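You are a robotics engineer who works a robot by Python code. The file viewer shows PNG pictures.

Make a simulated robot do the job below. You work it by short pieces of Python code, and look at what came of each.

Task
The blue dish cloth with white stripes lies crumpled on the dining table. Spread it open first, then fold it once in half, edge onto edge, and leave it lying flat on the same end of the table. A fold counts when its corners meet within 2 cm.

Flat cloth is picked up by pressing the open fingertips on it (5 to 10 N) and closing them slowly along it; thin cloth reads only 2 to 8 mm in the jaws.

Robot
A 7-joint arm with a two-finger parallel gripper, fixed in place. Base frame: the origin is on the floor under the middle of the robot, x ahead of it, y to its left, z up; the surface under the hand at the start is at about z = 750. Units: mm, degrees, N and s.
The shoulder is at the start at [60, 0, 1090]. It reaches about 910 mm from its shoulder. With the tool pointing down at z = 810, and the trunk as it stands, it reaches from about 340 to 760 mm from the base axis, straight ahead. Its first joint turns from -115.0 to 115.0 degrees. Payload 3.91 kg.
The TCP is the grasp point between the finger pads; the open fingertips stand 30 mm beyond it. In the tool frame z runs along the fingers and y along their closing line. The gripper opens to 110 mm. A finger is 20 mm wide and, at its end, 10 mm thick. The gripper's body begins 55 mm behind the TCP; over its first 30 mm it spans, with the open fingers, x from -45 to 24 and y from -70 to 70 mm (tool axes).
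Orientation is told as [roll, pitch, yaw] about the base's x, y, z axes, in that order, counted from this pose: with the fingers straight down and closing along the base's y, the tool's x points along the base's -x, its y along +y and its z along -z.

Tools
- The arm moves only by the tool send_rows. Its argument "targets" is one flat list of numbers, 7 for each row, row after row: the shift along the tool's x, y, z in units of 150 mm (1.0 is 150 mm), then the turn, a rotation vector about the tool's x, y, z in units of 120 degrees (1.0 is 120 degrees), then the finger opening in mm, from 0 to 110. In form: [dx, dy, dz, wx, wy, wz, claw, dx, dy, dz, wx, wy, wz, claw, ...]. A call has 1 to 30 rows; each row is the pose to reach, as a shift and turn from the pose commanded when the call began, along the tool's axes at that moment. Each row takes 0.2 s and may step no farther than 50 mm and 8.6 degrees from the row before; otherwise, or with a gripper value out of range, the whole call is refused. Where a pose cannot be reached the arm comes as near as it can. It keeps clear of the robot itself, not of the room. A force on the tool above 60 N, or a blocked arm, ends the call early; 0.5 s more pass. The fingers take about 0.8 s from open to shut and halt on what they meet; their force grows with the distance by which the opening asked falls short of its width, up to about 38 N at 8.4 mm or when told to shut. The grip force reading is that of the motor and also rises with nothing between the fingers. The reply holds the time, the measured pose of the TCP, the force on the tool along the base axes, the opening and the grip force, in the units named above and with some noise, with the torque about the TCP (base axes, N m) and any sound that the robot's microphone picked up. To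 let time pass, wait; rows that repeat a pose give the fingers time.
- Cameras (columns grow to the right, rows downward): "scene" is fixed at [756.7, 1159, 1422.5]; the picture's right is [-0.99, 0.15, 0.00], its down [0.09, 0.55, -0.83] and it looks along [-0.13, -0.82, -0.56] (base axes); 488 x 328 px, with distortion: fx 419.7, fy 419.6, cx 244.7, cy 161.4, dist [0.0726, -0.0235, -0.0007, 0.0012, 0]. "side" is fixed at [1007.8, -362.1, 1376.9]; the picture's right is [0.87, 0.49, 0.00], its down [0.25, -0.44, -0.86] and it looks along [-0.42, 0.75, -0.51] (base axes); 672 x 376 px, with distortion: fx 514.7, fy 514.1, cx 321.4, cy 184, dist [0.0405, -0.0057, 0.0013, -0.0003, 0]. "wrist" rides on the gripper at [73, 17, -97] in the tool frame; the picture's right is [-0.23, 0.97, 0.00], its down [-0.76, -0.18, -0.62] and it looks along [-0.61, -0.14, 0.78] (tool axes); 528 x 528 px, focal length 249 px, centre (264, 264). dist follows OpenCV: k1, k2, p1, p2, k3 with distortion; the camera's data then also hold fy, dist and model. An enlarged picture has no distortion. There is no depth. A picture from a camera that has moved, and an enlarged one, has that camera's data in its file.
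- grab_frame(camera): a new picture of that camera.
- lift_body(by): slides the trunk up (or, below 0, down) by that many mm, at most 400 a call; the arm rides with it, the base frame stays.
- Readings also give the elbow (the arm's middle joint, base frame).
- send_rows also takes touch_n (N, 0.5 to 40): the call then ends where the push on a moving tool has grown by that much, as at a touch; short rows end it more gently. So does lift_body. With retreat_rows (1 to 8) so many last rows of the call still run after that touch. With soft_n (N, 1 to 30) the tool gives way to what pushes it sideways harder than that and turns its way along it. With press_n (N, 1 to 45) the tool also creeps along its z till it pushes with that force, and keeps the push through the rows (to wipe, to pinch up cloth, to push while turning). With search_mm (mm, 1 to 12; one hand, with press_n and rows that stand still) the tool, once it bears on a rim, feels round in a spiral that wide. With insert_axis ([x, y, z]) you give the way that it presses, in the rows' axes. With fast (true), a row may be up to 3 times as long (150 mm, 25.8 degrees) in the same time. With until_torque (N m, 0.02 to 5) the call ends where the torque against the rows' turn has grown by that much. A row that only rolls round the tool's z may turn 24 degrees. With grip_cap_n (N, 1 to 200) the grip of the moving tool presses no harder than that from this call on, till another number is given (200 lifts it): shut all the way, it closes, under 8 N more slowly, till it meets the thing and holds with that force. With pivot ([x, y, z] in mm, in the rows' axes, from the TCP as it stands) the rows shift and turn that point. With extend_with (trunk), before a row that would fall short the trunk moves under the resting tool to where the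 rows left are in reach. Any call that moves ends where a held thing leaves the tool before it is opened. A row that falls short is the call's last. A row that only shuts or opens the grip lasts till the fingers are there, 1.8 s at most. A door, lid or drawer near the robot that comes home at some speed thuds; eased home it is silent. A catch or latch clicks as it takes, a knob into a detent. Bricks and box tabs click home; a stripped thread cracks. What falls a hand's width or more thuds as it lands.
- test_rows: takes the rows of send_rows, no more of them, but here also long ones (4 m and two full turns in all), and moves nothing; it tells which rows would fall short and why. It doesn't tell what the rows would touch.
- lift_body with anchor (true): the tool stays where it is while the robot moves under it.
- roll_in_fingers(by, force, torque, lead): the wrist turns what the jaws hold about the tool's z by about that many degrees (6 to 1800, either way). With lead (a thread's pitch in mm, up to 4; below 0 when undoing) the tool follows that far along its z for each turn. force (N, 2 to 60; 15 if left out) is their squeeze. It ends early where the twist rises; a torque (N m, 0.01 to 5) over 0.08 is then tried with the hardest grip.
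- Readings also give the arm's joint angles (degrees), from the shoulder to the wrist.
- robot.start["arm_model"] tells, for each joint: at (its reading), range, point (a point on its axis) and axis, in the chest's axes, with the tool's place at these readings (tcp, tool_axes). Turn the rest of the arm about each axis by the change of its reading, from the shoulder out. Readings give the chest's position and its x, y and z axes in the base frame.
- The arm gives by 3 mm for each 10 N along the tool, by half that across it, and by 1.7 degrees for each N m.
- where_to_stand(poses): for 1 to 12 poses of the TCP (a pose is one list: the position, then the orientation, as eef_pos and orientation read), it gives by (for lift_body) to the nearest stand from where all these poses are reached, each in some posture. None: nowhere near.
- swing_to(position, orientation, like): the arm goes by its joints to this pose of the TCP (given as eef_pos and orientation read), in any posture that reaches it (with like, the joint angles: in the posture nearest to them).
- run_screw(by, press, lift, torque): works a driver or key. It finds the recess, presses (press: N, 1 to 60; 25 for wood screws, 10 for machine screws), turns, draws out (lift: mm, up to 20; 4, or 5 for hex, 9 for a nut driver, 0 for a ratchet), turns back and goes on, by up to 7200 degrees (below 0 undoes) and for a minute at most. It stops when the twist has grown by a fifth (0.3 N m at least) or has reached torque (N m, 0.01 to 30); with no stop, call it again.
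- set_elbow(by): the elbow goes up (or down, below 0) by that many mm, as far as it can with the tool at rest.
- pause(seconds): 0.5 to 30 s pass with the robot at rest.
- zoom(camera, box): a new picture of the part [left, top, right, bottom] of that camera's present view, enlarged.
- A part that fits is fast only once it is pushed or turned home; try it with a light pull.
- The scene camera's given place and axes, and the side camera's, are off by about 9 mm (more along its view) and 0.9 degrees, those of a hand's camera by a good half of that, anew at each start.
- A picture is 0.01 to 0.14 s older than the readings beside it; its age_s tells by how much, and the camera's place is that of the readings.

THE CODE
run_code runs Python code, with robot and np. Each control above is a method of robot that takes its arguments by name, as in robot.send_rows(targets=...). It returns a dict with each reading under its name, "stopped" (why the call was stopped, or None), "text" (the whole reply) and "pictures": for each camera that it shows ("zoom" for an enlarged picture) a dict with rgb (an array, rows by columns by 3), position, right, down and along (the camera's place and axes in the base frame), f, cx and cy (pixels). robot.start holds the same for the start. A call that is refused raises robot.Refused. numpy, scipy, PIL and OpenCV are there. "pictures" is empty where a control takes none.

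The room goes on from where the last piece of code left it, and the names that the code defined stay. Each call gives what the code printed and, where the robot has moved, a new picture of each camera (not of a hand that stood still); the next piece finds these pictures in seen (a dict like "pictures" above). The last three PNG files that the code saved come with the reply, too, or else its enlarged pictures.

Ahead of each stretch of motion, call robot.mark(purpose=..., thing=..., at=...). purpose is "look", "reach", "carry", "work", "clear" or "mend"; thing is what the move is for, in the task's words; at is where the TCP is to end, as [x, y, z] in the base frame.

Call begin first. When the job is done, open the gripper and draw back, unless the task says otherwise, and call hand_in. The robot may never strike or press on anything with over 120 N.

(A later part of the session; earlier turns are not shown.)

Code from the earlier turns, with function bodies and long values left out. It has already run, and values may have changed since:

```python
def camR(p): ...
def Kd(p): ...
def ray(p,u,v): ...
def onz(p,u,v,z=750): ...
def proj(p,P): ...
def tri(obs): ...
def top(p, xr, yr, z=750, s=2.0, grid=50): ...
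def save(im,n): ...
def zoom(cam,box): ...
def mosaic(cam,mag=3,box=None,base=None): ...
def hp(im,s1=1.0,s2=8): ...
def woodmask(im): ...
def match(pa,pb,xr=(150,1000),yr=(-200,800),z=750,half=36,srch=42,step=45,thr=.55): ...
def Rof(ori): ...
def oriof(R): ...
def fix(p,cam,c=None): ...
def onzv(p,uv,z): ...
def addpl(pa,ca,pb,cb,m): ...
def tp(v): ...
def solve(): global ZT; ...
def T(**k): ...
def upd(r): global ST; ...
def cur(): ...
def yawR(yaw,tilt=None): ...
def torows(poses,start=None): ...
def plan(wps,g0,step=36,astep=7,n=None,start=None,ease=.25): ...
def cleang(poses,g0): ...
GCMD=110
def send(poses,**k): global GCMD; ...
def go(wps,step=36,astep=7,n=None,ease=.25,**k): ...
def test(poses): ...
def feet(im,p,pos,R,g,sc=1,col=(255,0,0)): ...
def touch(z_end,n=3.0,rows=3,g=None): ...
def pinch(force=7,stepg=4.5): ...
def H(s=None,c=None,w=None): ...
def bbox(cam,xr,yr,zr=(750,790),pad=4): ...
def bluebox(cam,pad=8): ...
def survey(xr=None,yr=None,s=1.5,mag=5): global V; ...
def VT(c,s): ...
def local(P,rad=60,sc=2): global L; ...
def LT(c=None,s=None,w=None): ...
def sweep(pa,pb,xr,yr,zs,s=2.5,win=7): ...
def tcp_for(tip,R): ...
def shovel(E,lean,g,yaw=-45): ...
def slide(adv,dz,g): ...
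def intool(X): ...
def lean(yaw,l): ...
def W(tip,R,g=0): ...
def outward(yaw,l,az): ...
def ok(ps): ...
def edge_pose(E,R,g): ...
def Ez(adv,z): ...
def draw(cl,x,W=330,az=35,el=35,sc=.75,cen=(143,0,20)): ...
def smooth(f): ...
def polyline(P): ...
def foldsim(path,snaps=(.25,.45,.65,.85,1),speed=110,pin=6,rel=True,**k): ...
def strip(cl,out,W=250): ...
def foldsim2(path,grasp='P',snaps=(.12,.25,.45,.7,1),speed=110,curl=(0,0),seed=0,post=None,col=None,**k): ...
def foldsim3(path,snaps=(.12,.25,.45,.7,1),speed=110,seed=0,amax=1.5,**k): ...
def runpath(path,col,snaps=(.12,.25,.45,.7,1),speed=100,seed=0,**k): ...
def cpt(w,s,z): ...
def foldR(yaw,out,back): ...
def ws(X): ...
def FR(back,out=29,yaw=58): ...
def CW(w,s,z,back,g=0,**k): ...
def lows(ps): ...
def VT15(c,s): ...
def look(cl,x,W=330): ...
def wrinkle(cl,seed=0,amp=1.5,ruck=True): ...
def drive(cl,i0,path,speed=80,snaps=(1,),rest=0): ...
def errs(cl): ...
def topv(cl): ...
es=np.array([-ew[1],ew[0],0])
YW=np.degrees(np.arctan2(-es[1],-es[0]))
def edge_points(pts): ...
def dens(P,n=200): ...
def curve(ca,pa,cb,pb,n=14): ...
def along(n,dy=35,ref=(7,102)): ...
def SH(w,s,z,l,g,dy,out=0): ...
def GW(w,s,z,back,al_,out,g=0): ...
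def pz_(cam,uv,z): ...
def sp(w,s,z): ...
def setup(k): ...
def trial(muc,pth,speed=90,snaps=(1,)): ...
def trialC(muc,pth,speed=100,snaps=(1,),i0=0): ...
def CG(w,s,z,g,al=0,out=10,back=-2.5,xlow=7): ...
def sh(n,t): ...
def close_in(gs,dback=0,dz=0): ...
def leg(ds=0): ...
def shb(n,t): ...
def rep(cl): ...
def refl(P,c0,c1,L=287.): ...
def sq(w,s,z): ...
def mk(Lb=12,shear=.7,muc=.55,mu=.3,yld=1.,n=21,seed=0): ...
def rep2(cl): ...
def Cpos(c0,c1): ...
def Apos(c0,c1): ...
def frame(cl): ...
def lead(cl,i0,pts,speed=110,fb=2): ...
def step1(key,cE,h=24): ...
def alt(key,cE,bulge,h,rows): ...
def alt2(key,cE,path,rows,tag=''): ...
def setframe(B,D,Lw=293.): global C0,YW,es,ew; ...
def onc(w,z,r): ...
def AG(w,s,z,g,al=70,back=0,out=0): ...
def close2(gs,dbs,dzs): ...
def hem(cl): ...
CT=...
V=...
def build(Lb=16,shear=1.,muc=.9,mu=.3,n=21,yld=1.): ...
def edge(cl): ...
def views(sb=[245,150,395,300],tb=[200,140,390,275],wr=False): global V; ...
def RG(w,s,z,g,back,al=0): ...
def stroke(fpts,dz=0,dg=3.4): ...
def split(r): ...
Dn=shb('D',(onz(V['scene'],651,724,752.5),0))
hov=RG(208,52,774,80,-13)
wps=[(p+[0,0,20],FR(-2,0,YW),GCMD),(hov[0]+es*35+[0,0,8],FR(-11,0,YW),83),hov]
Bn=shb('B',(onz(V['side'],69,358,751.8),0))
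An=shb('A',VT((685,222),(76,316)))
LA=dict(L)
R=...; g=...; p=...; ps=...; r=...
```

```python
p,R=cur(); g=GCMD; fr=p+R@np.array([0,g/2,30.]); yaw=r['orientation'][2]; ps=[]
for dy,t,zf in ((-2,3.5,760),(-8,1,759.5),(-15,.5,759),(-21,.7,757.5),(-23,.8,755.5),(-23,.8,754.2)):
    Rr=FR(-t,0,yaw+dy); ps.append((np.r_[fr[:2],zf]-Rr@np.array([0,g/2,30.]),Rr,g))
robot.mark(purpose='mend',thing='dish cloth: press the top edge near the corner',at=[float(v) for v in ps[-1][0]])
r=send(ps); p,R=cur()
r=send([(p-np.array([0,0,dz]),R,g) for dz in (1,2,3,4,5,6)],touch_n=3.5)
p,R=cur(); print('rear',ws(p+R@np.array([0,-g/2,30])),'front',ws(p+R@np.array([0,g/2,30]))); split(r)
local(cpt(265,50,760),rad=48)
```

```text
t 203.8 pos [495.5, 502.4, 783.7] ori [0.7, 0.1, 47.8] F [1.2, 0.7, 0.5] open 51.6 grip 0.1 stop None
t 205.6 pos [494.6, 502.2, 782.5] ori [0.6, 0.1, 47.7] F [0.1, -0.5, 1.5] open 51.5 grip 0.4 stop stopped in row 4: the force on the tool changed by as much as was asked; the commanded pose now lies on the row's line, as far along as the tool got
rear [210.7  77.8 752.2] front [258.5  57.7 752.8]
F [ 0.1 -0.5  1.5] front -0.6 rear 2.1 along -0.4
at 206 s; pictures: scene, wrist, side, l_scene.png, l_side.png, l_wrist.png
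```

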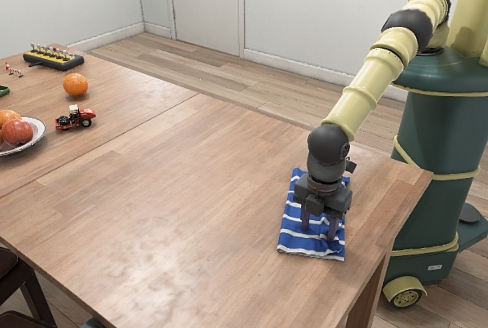

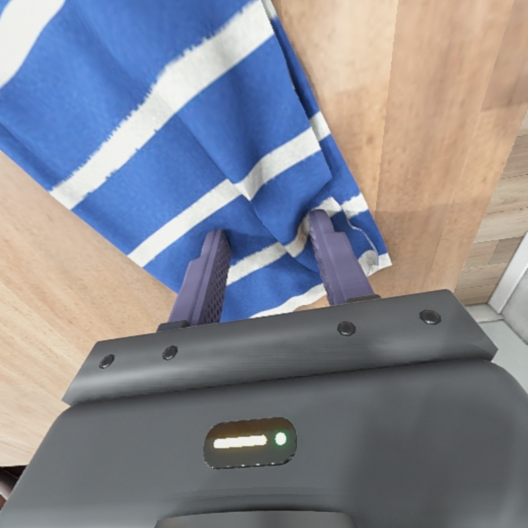

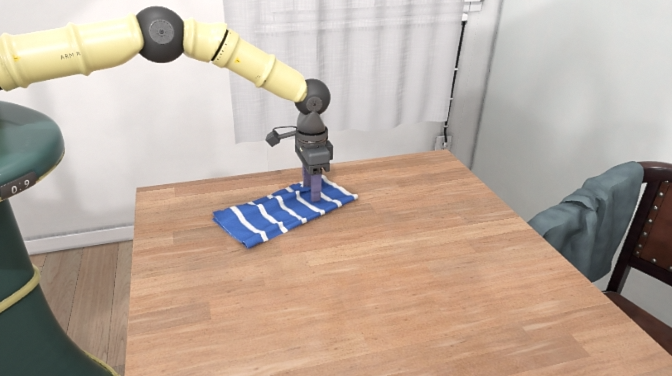

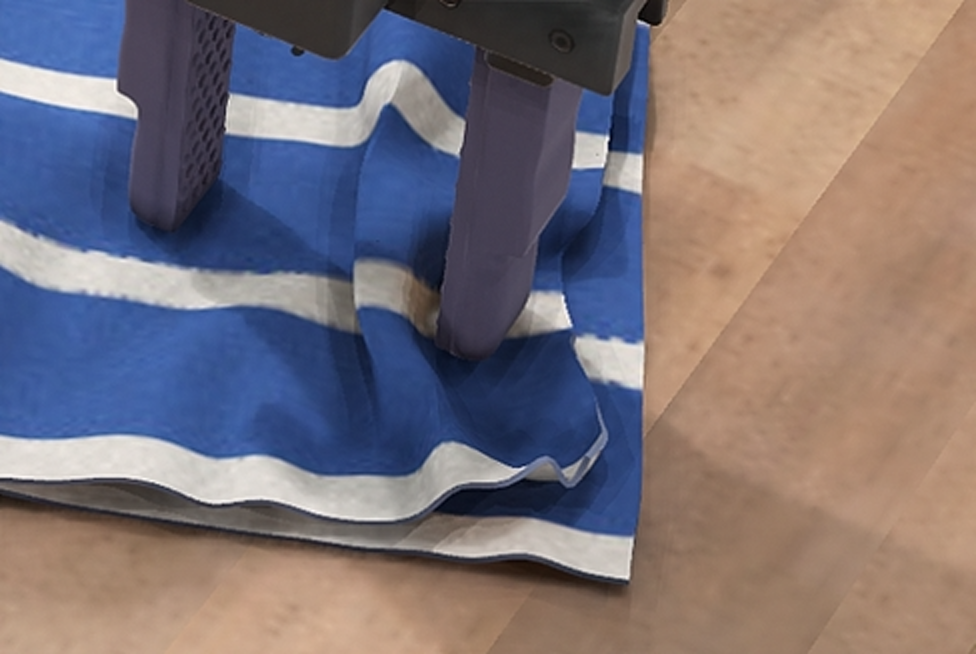

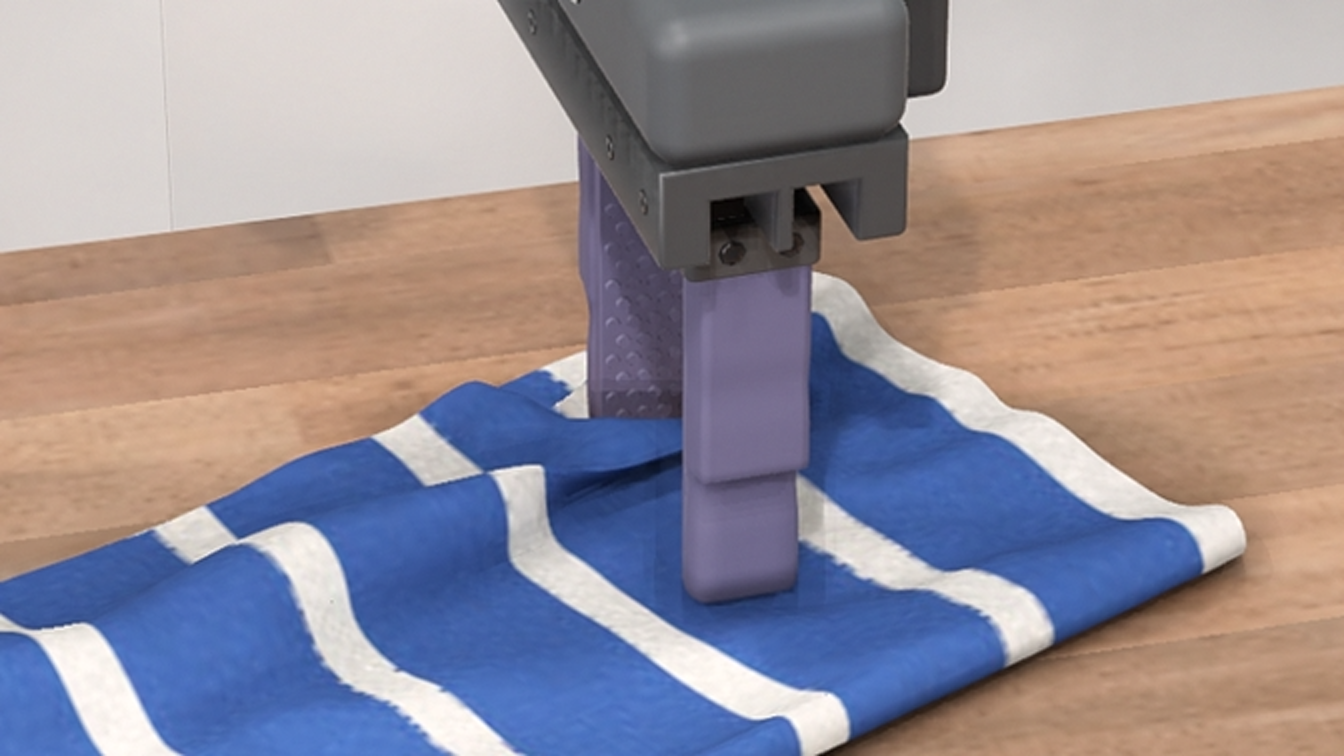

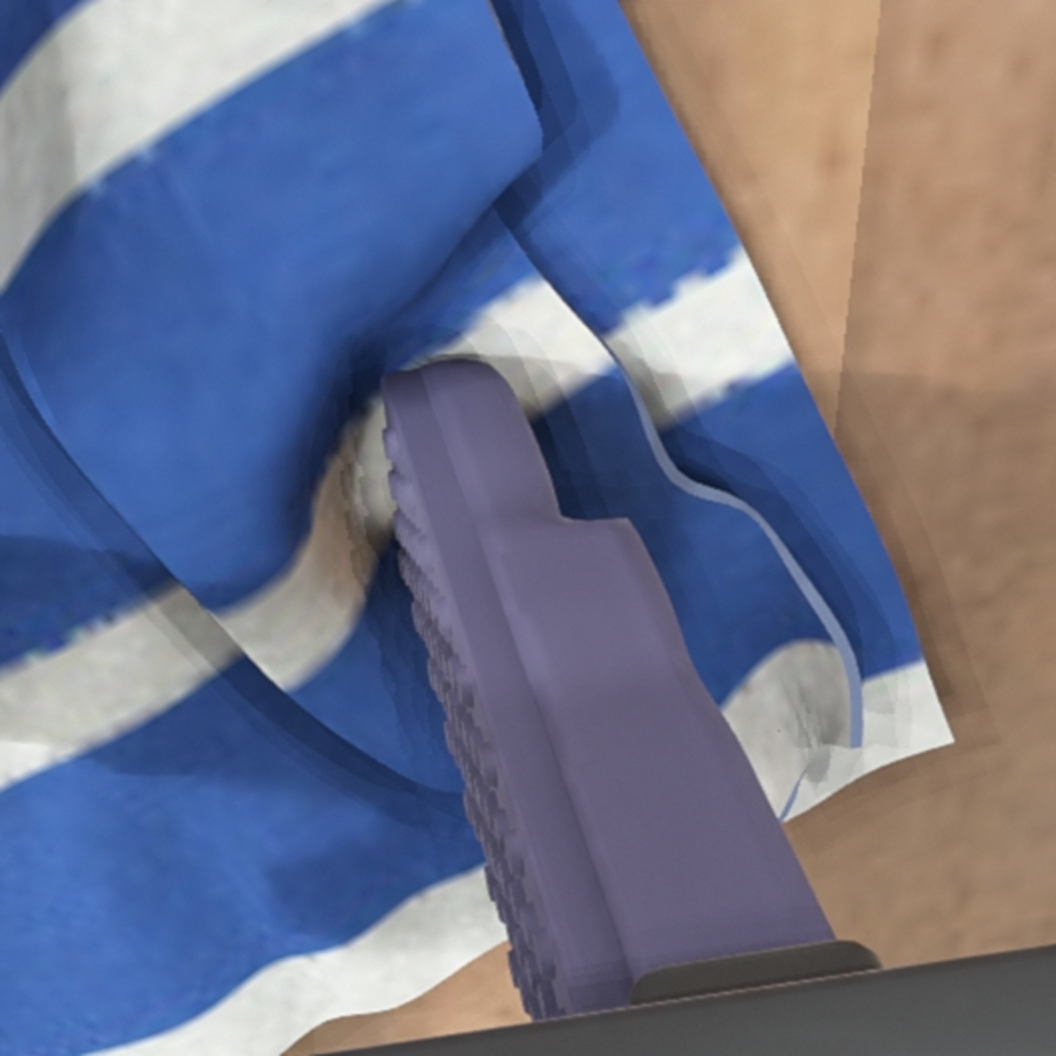

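```python
print(GCMD, YW, CT)
print(cur())
```

```text
51.824787771133074 70.51015911335392 [ 0.  0. 21.]
(array([494.6, 502.2, 782.5]), array([[-0.7, -0.7, -0. ],
       [-0.7,  0.7,  0. ],
       [ 0. ,  0. , -1. ]]))
at 206 s; pictures: none, as the robot has not moved
```

```python
views([235,140,385,285],[200,160,390,295],wr=True)
import dis
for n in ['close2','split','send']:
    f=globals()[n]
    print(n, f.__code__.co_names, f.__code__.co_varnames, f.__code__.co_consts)
```

```text
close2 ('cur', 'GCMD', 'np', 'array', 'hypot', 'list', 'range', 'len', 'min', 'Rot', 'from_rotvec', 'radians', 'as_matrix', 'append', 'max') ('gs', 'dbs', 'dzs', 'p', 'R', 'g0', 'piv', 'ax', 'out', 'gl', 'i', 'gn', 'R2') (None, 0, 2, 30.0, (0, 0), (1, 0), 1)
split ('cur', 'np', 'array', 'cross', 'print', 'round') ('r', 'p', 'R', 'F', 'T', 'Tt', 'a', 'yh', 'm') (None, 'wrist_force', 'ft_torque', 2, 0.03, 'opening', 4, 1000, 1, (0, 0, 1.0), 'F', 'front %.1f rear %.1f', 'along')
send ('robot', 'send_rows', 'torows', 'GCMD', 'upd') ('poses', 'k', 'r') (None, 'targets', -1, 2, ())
at 206 s; pictures: v_scene.png, v_side.png, v_wrist.png
```

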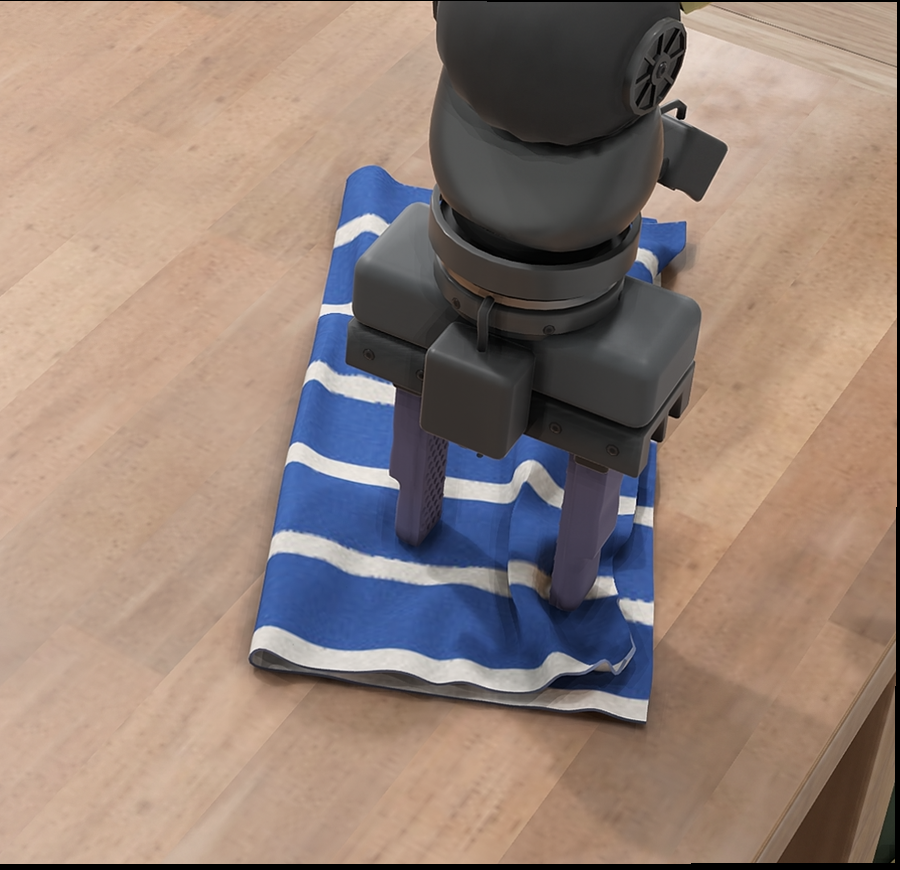

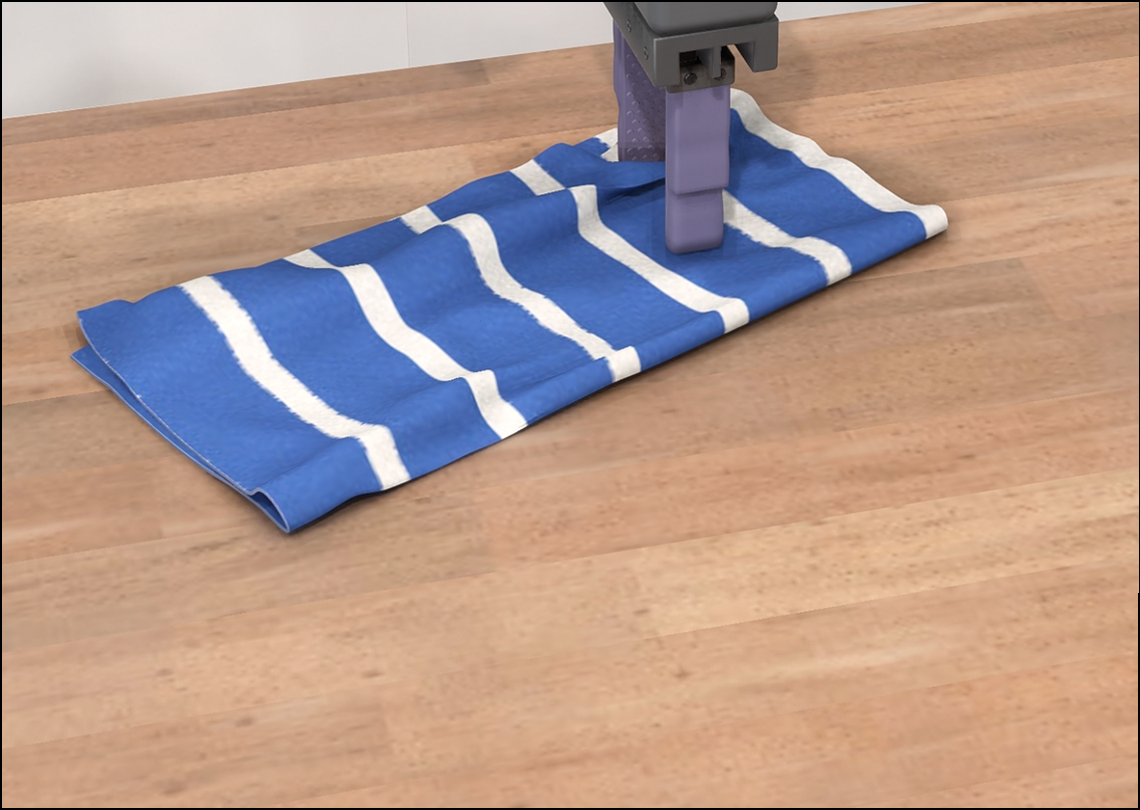

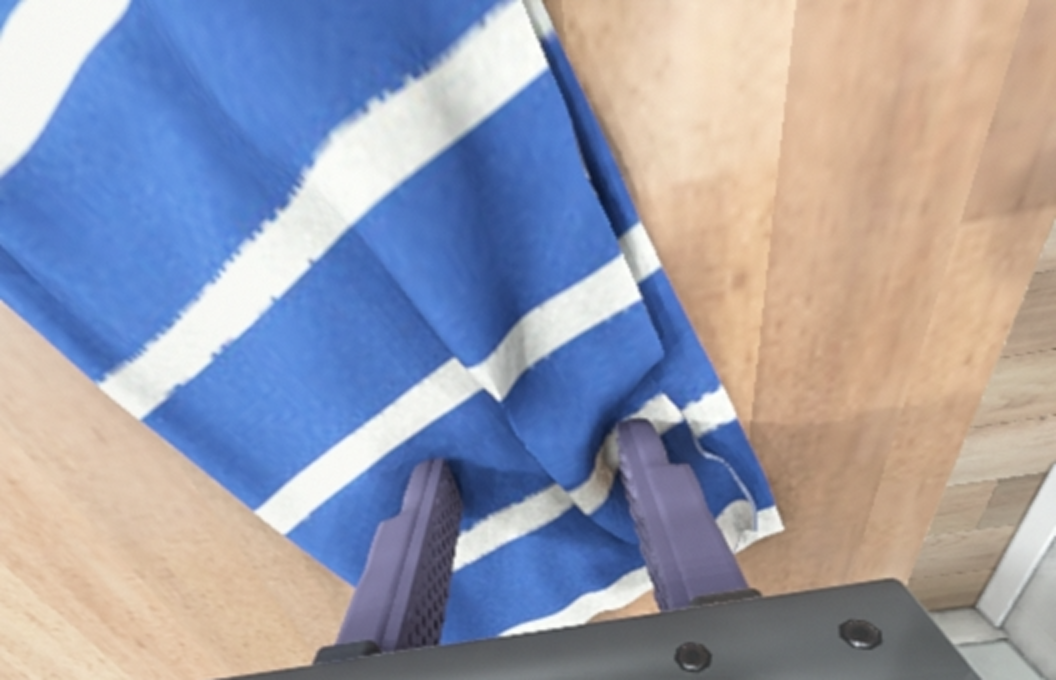

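```python
g=GCMD
ps=close2([g+3.5*i for i in range(1,6)],[.5],[-.7])
ps=[(ps[0][0]-ps[0][1][:,1]*1.75,ps[0][1],ps[0][2])]+ps
print(ok(ps))
robot.mark(purpose='work',thing='dish cloth',at=[float(v) for v in ps[-1][0]])
r=send(ps); print(r['text']); split(r)
views([235,140,385,285],[200,160,390,295],wr=True)
```

```text
7 every row is in reach
True
t 207.0 pos [486.9, 508.0, 782.5] ori [0.2, -0.1, 47.4] F [0.2, -0.1, 1.7] open 69.8 grip 0.1 stop None
time_s: 207.0
eef_pos: [486.9, 508.0, 782.5]
orientation: [0.2, -0.1, 47.4]
wrist_force: [0.2, -0.1, 1.7]
ft_torque: [0.01, 0.02, 0.0]
opening: 69.8
gripper_force: 0.1
joint angles: [-57.6, 77.3, -21.2, 48.8, 25.1, 57.3, -8.8]
elbow: [278.7, 319.2, 1126.0]
joints allow a turn about the tool's z of: [190.0, -190.0]
trunk travel left (down, up): [-661.0, 329.0]
chest position: [-0.3, 0.2, 1075.4]
chest axes: [[1.0, 0.0002, 0.0], [-0.0002, 1.0, -0.0001], [0.0, 0.0001, 1.0]]
F [ 0.2 -0.1  1.7] front 1.2 rear 0.5 along -0.2
at 207 s; pictures: scene, wrist, side, v_scene.png, v_side.png, v_wrist.png
```

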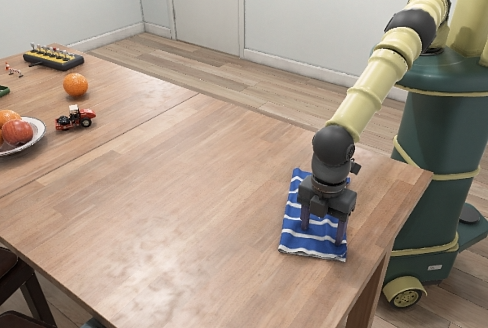

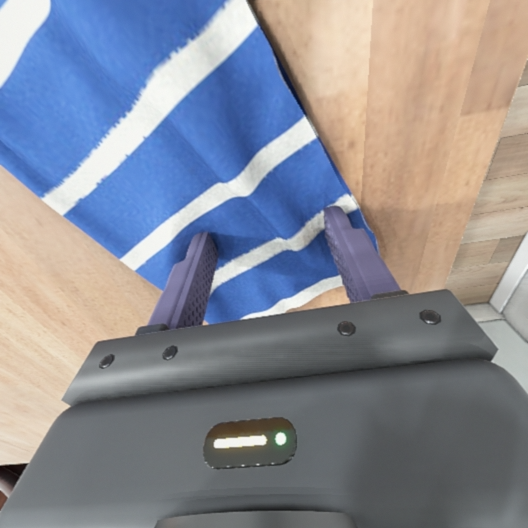

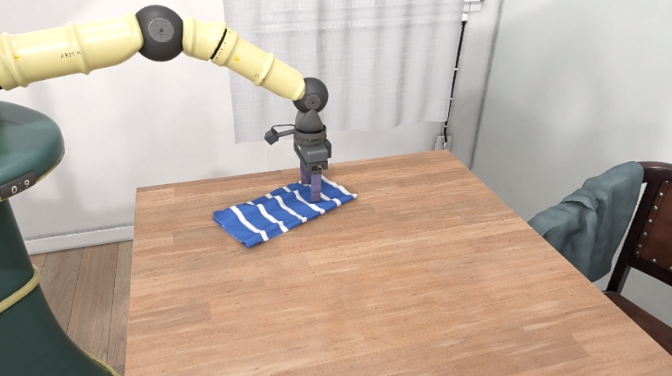

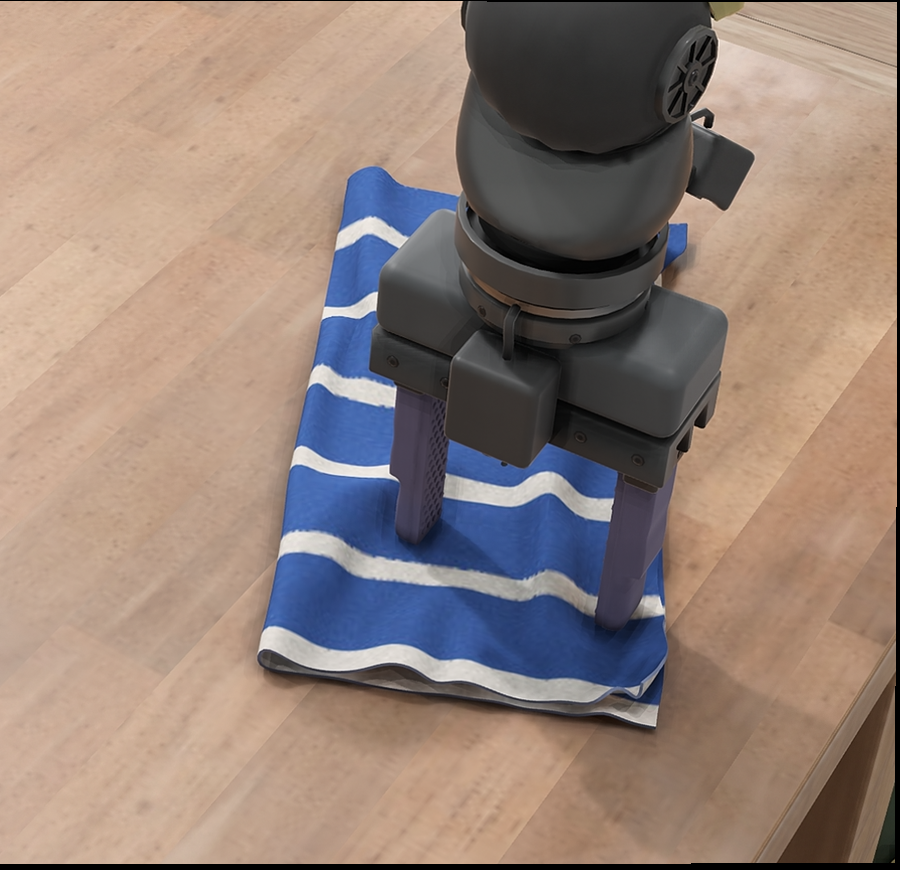

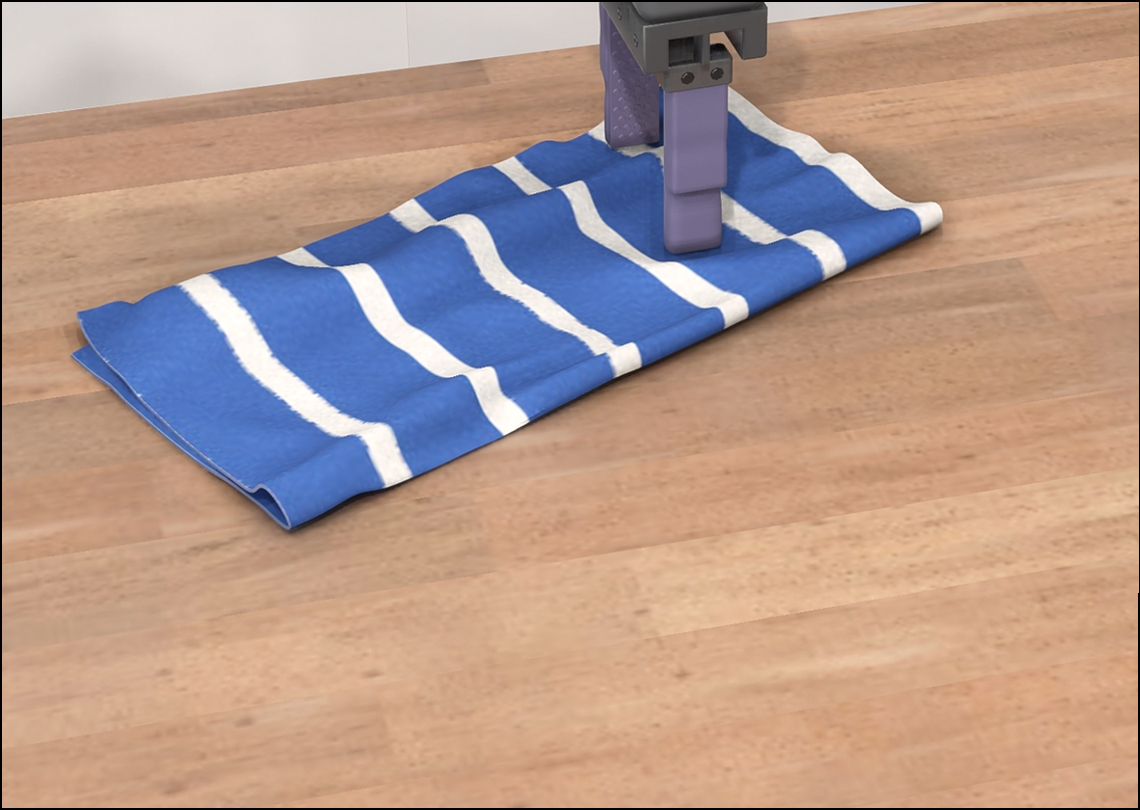

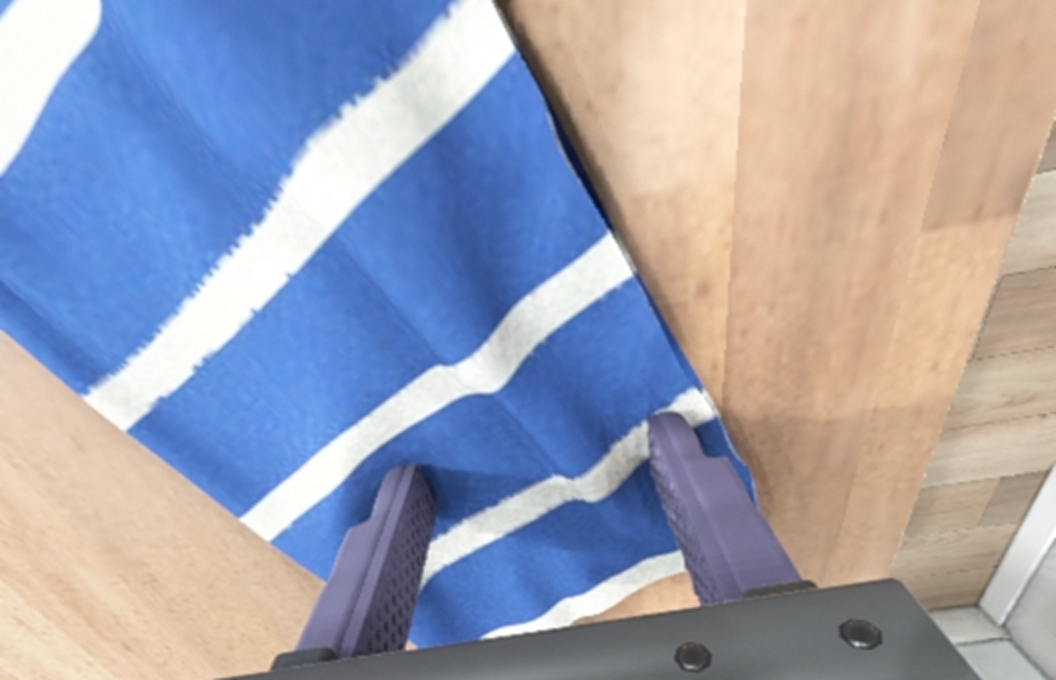

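```python
z=robot.zoom(camera='scene',box=[315,228,365,278])
from PIL import Image
Zs=z['pictures']['zoom']
Image.fromarray(Zs['rgb']).save('z1.png')
print(Zs['rgb'].shape)
z=robot.zoom(camera='side',box=[290,160,350,205])
Zt=z['pictures']['zoom']
Image.fromarray(Zt['rgb']).save('z2.png')
print(Zt['rgb'].shape)
```

```text
(327, 488, 3)
(378, 672, 3)
at 207 s; pictures: z1.png, z2.png
```

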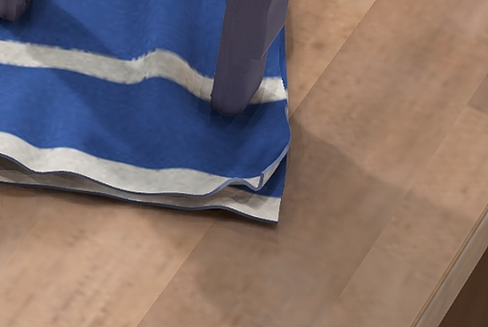

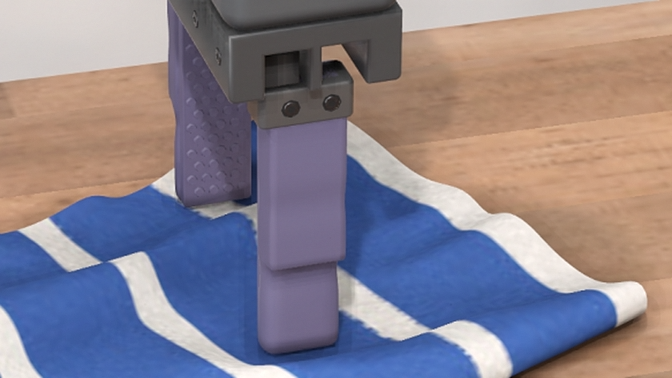

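```python
p,R=cur()
print(ws(p))
p1=p+np.array([0,0,10.]); 
p2=p+np.array([0,0,26.])+ (cpt(2,-6,0)-cpt(0,0,0))
ps=[(p1,R,GCMD),(p2,R,GCMD)]
print(ok(ps))
robot.mark(purpose='reach',thing='dish cloth corner',at=[float(v) for v in p2])
r=send(ps)
views([235,140,385,285],[200,160,390,295],wr=True)
```

```text
[243.5  64.9 782.5]
2 every row is in reach
True
t 208.0 pos [487.7, 514.2, 807.3] ori [0.3, -0.1, 47.2] F [-0.3, -0.2, 1.0] open 69.8 grip 0.0 stop None
at 208 s; pictures: scene, wrist, side, v_scene.png, v_side.png, v_wrist.png
```

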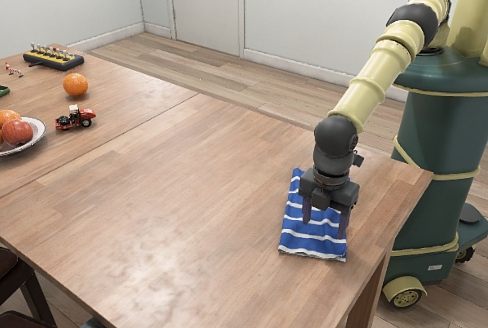

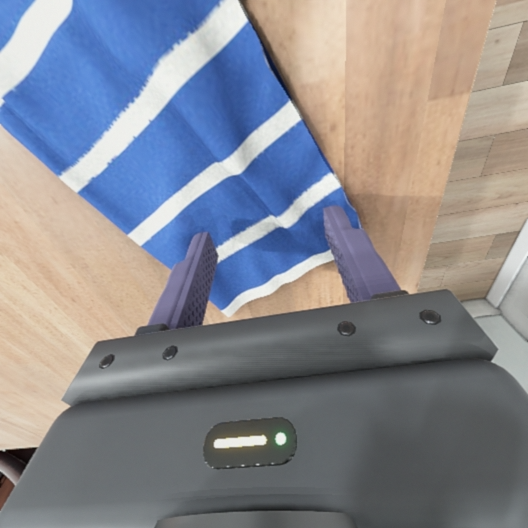

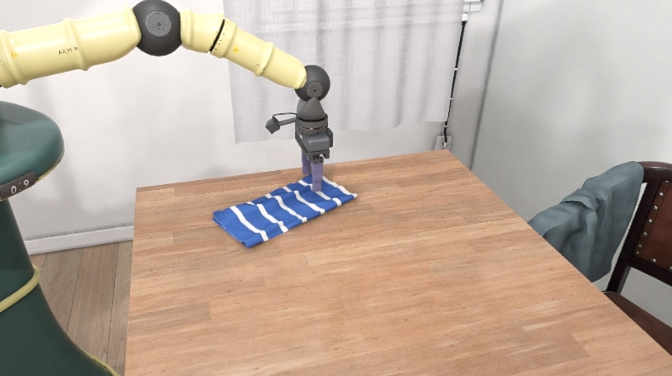

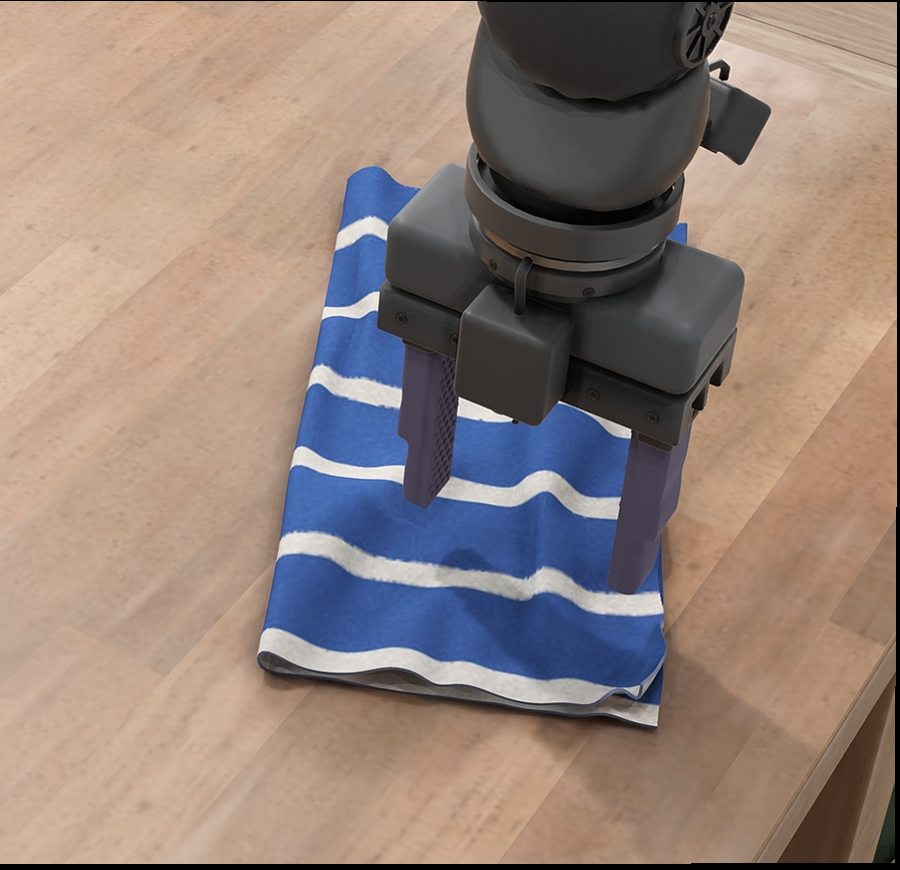

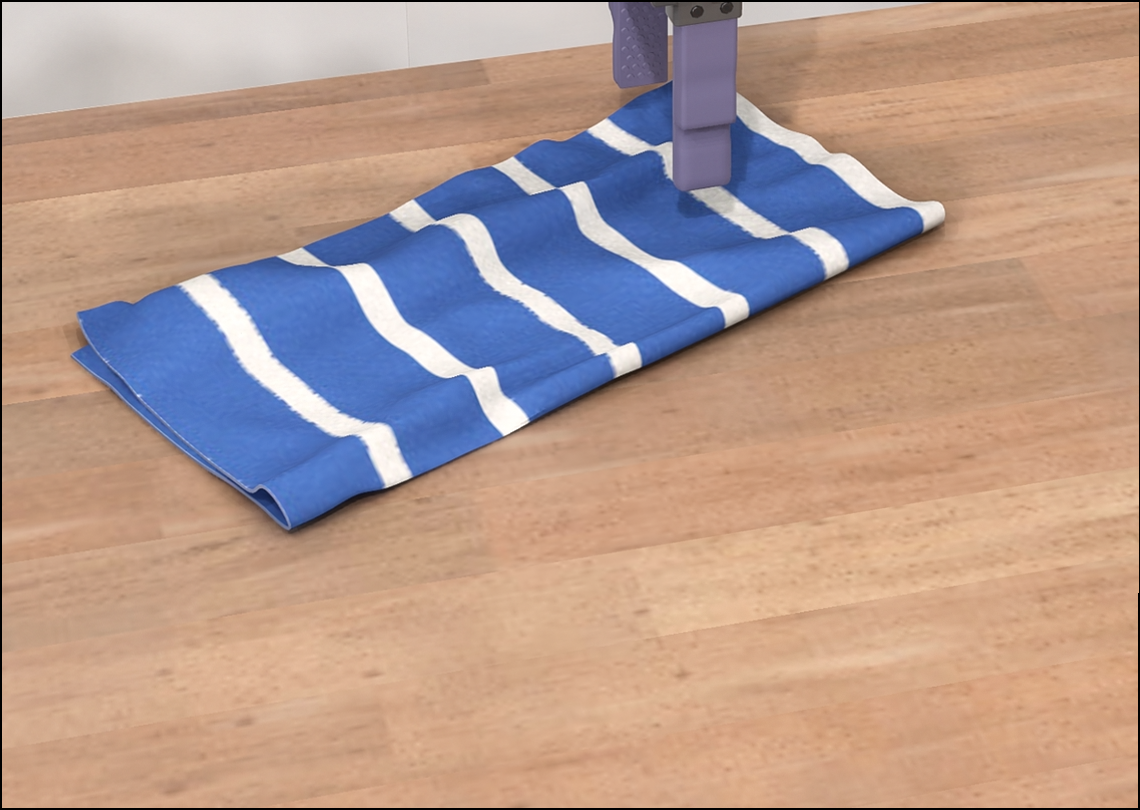

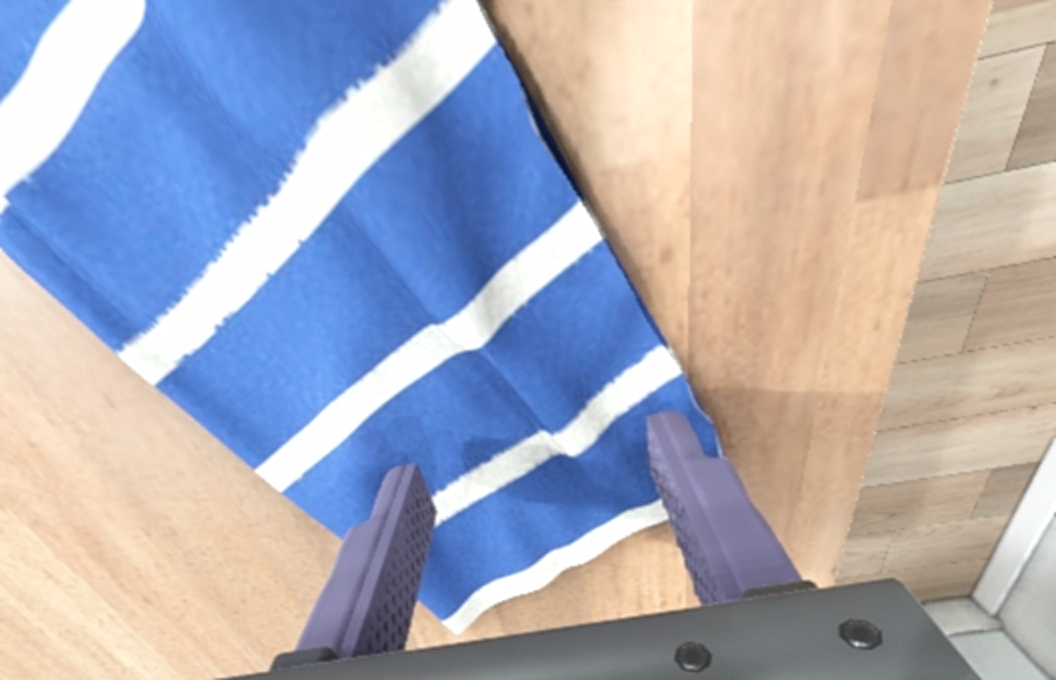

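```python
im=Image.fromarray(V['scene']['rgb']).crop((560,600,710,750)).resize((900,900),Image.BICUBIC); im.save('c1.png')
X=onz(V['scene'],657,727,750.5); print('D',X,ws(X))
for zz in (755,760,765,770):
    X=onz(V['scene'],641,684,zz); print(zz,ws(X))
for uv in [(258,660),(400,668),(500,692),(580,703),(615,692),(640,697),(666,655),(663,615)]:
    print(uv,[np.round(ws(onz(V['scene'],*uv,zz)),1) for zz in (753,760,766)])
```

```text
D [459.5 585.6 750.5] [295.3   0.9 750.5]
755 [289.3  15.5 755. ]
760 [288.6  10.7 760. ]
765 [288.    5.9 765. ]
770 [287.4   1.1 770. ]
(258, 660) [array([157.1,   3.6, 753. ]), array([157.6,  -3. , 760. ]), array([158. ,  -8.6, 766. ])]
(400, 668) [array([206.5,   9.2, 753. ]), array([206.5,   2.5, 760. ]), array([206.5,  -3.2, 766. ])]
(500, 692) [array([241.5,   4.5, 753. ]), array([241.1,  -2.1, 760. ]), array([240.8,  -7.7, 766. ])]
(580, 703) [array([268.9,   4.6, 753. ]), array([268.2,  -2. , 760. ]), array([267.6,  -7.7, 766. ])]
(615, 692) [array([280.7,  12. , 753. ]), array([279.9,   5.3, 760. ]), array([279.2,  -0.4, 766. ])]
(640, 697) [array([289.2,  11.3, 753. ]), array([288.3,   4.6, 760. ]), array([287.6,  -1.1, 766. ])]
(666, 655) [array([298.1,  32.9, 753. ]), array([297.2,  26. , 760. ]), array([296.3,  20.1, 766. ])]
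(663, 615) [array([297.2,  52.4, 753. ]), array([296.2,  45.2, 760. ]), array([295.4,  39.2, 766. ])]
at 208 s; pictures: c1.png
```

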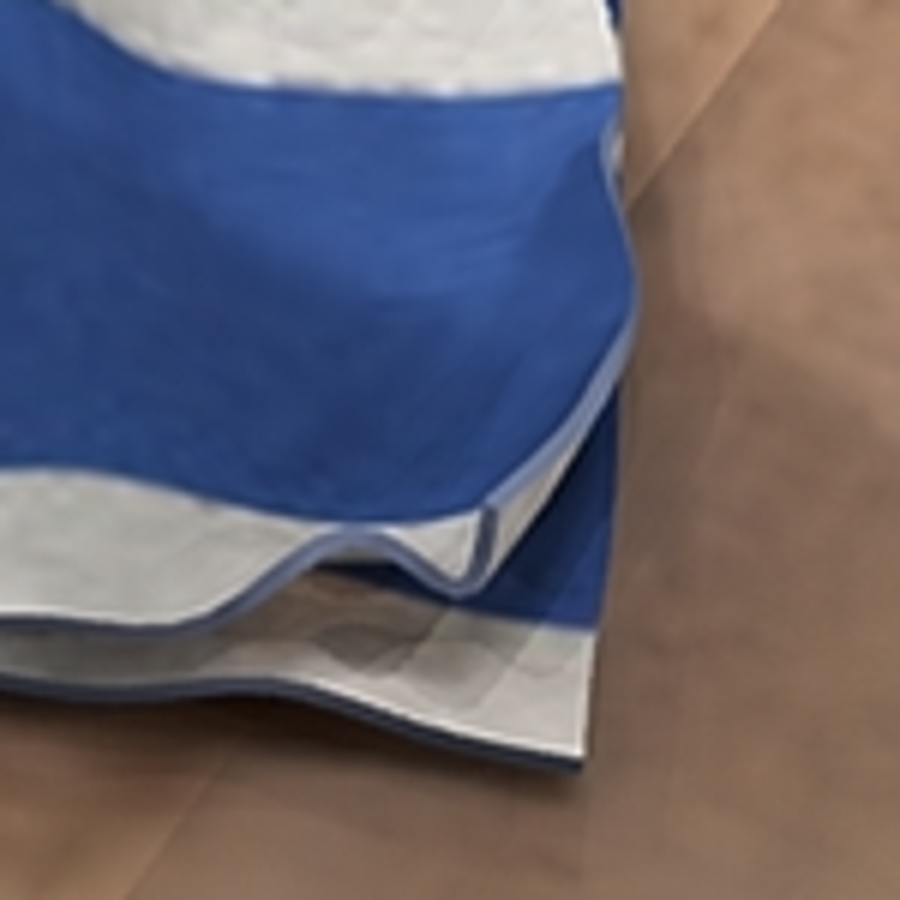

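```python
p,R=cur()
Rv=FR(0,0,YW-22)
print(np.round(Rv,2), np.round(R,2))
tgt=cpt(279,13,786+30)
ps=plan([(tgt,Rv,2.)],GCMD,step=20)
for q in ps: print(np.round(ws(q[0]),1),round(q[2],1))
print(ok(ps))
low=[(cpt(289,9,781),Rv,2.)]
print(ok(low))
```

```text
[[-0.7 -0.8  0. ]
 [-0.8  0.7  0. ]
 [ 0.   0.  -1. ]] [[-0.7 -0.7 -0. ]
 [-0.7  0.7  0. ]
 [-0.   0.  -1. ]]
[250.6  51.1 808.8] 58.0
[261.9  35.9 811.7] 35.6
[273.3  20.6 814.6] 13.2
[279.  13. 816.] 2.0
4 every row is in reach
True
1 would fall short: row 1 (row 1: the arm is stretched; short by 5.0 mm and 0.0 degrees; the last pose is in reach with the trunk moved by -50.0 mm; with extend_with the robot looks for a place from which the rows are in reach)
False
at 208 s; pictures: scene, wrist, side
```

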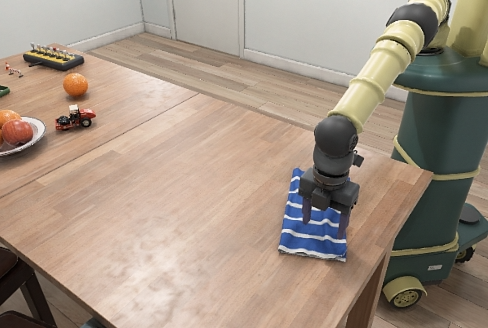

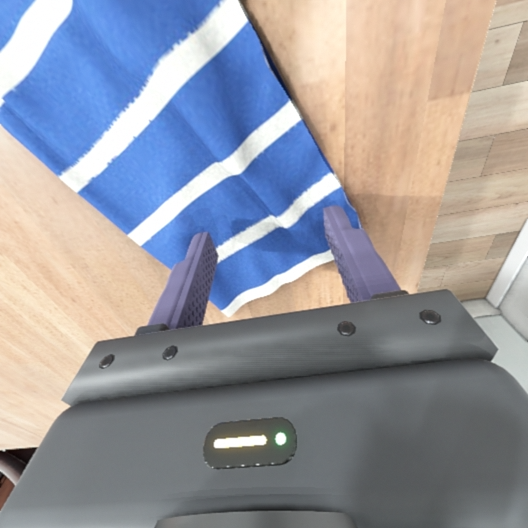

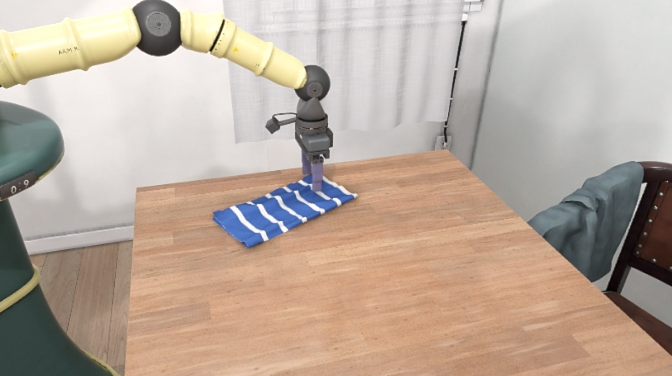

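```python
def TP(w,s,z,R,g):
    # fingertip centre at cloth coords
    return (cpt(w,s,z)-R[:,2]*30,R,g)
for out in (2,3,4,6):
    Ro=FR(0,out,YW-22)
    print(out,np.round(Ro[:,2],3), ok([TP(281,12,769,Ro,2),TP(290,8,750,Ro,2)]))
```

```text
2 every row is in reach
2 [ 0.  0. -1.] True
2 every row is in reach
3 [ 0.  0. -1.] True
2 every row is in reach
4 [ 0.   0.1 -1. ] True
2 every row is in reach
6 [ 0.1  0.1 -1. ] True
at 208 s; pictures: scene, wrist, side
```

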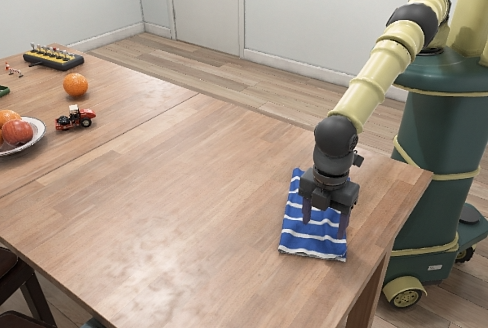

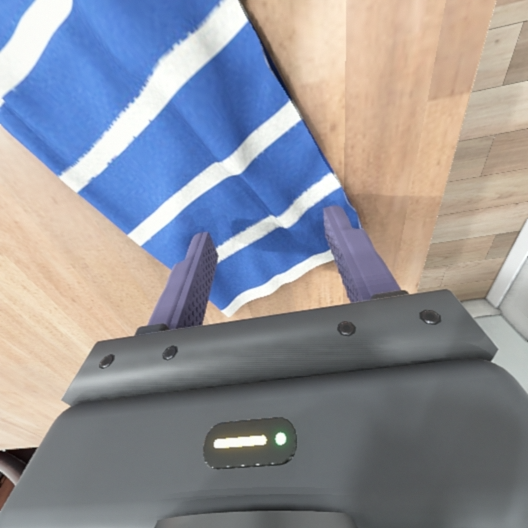

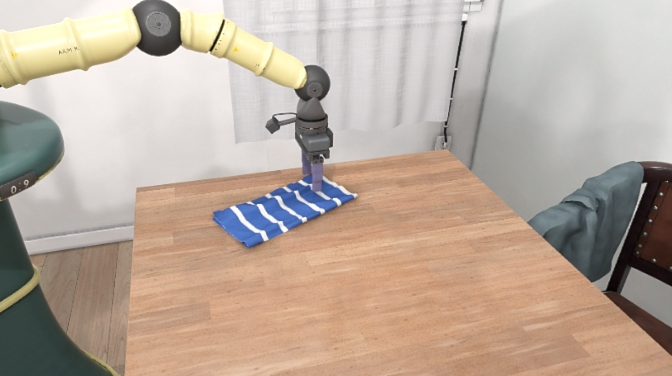

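```python
Ro=FR(0,3.5,YW-22)
ps=plan([TP(276,14,786,Ro,2.)],GCMD,step=20)
print(ok(ps))
robot.mark(purpose='reach',thing='dish cloth corner',at=[float(v) for v in ps[-1][0]])
r=send(ps)
views([235,140,385,285],[200,160,390,295],wr=True)
```

```text
4 every row is in reach
True
t 209.5 pos [472.7, 566.8, 816.0] ori [0.1, -3.4, 48.9] F [0.2, 0.1, -0.5] open 0.0 grip 29.2 stop None
at 210 s; pictures: scene, wrist, side, v_scene.png, v_side.png, v_wrist.png
```

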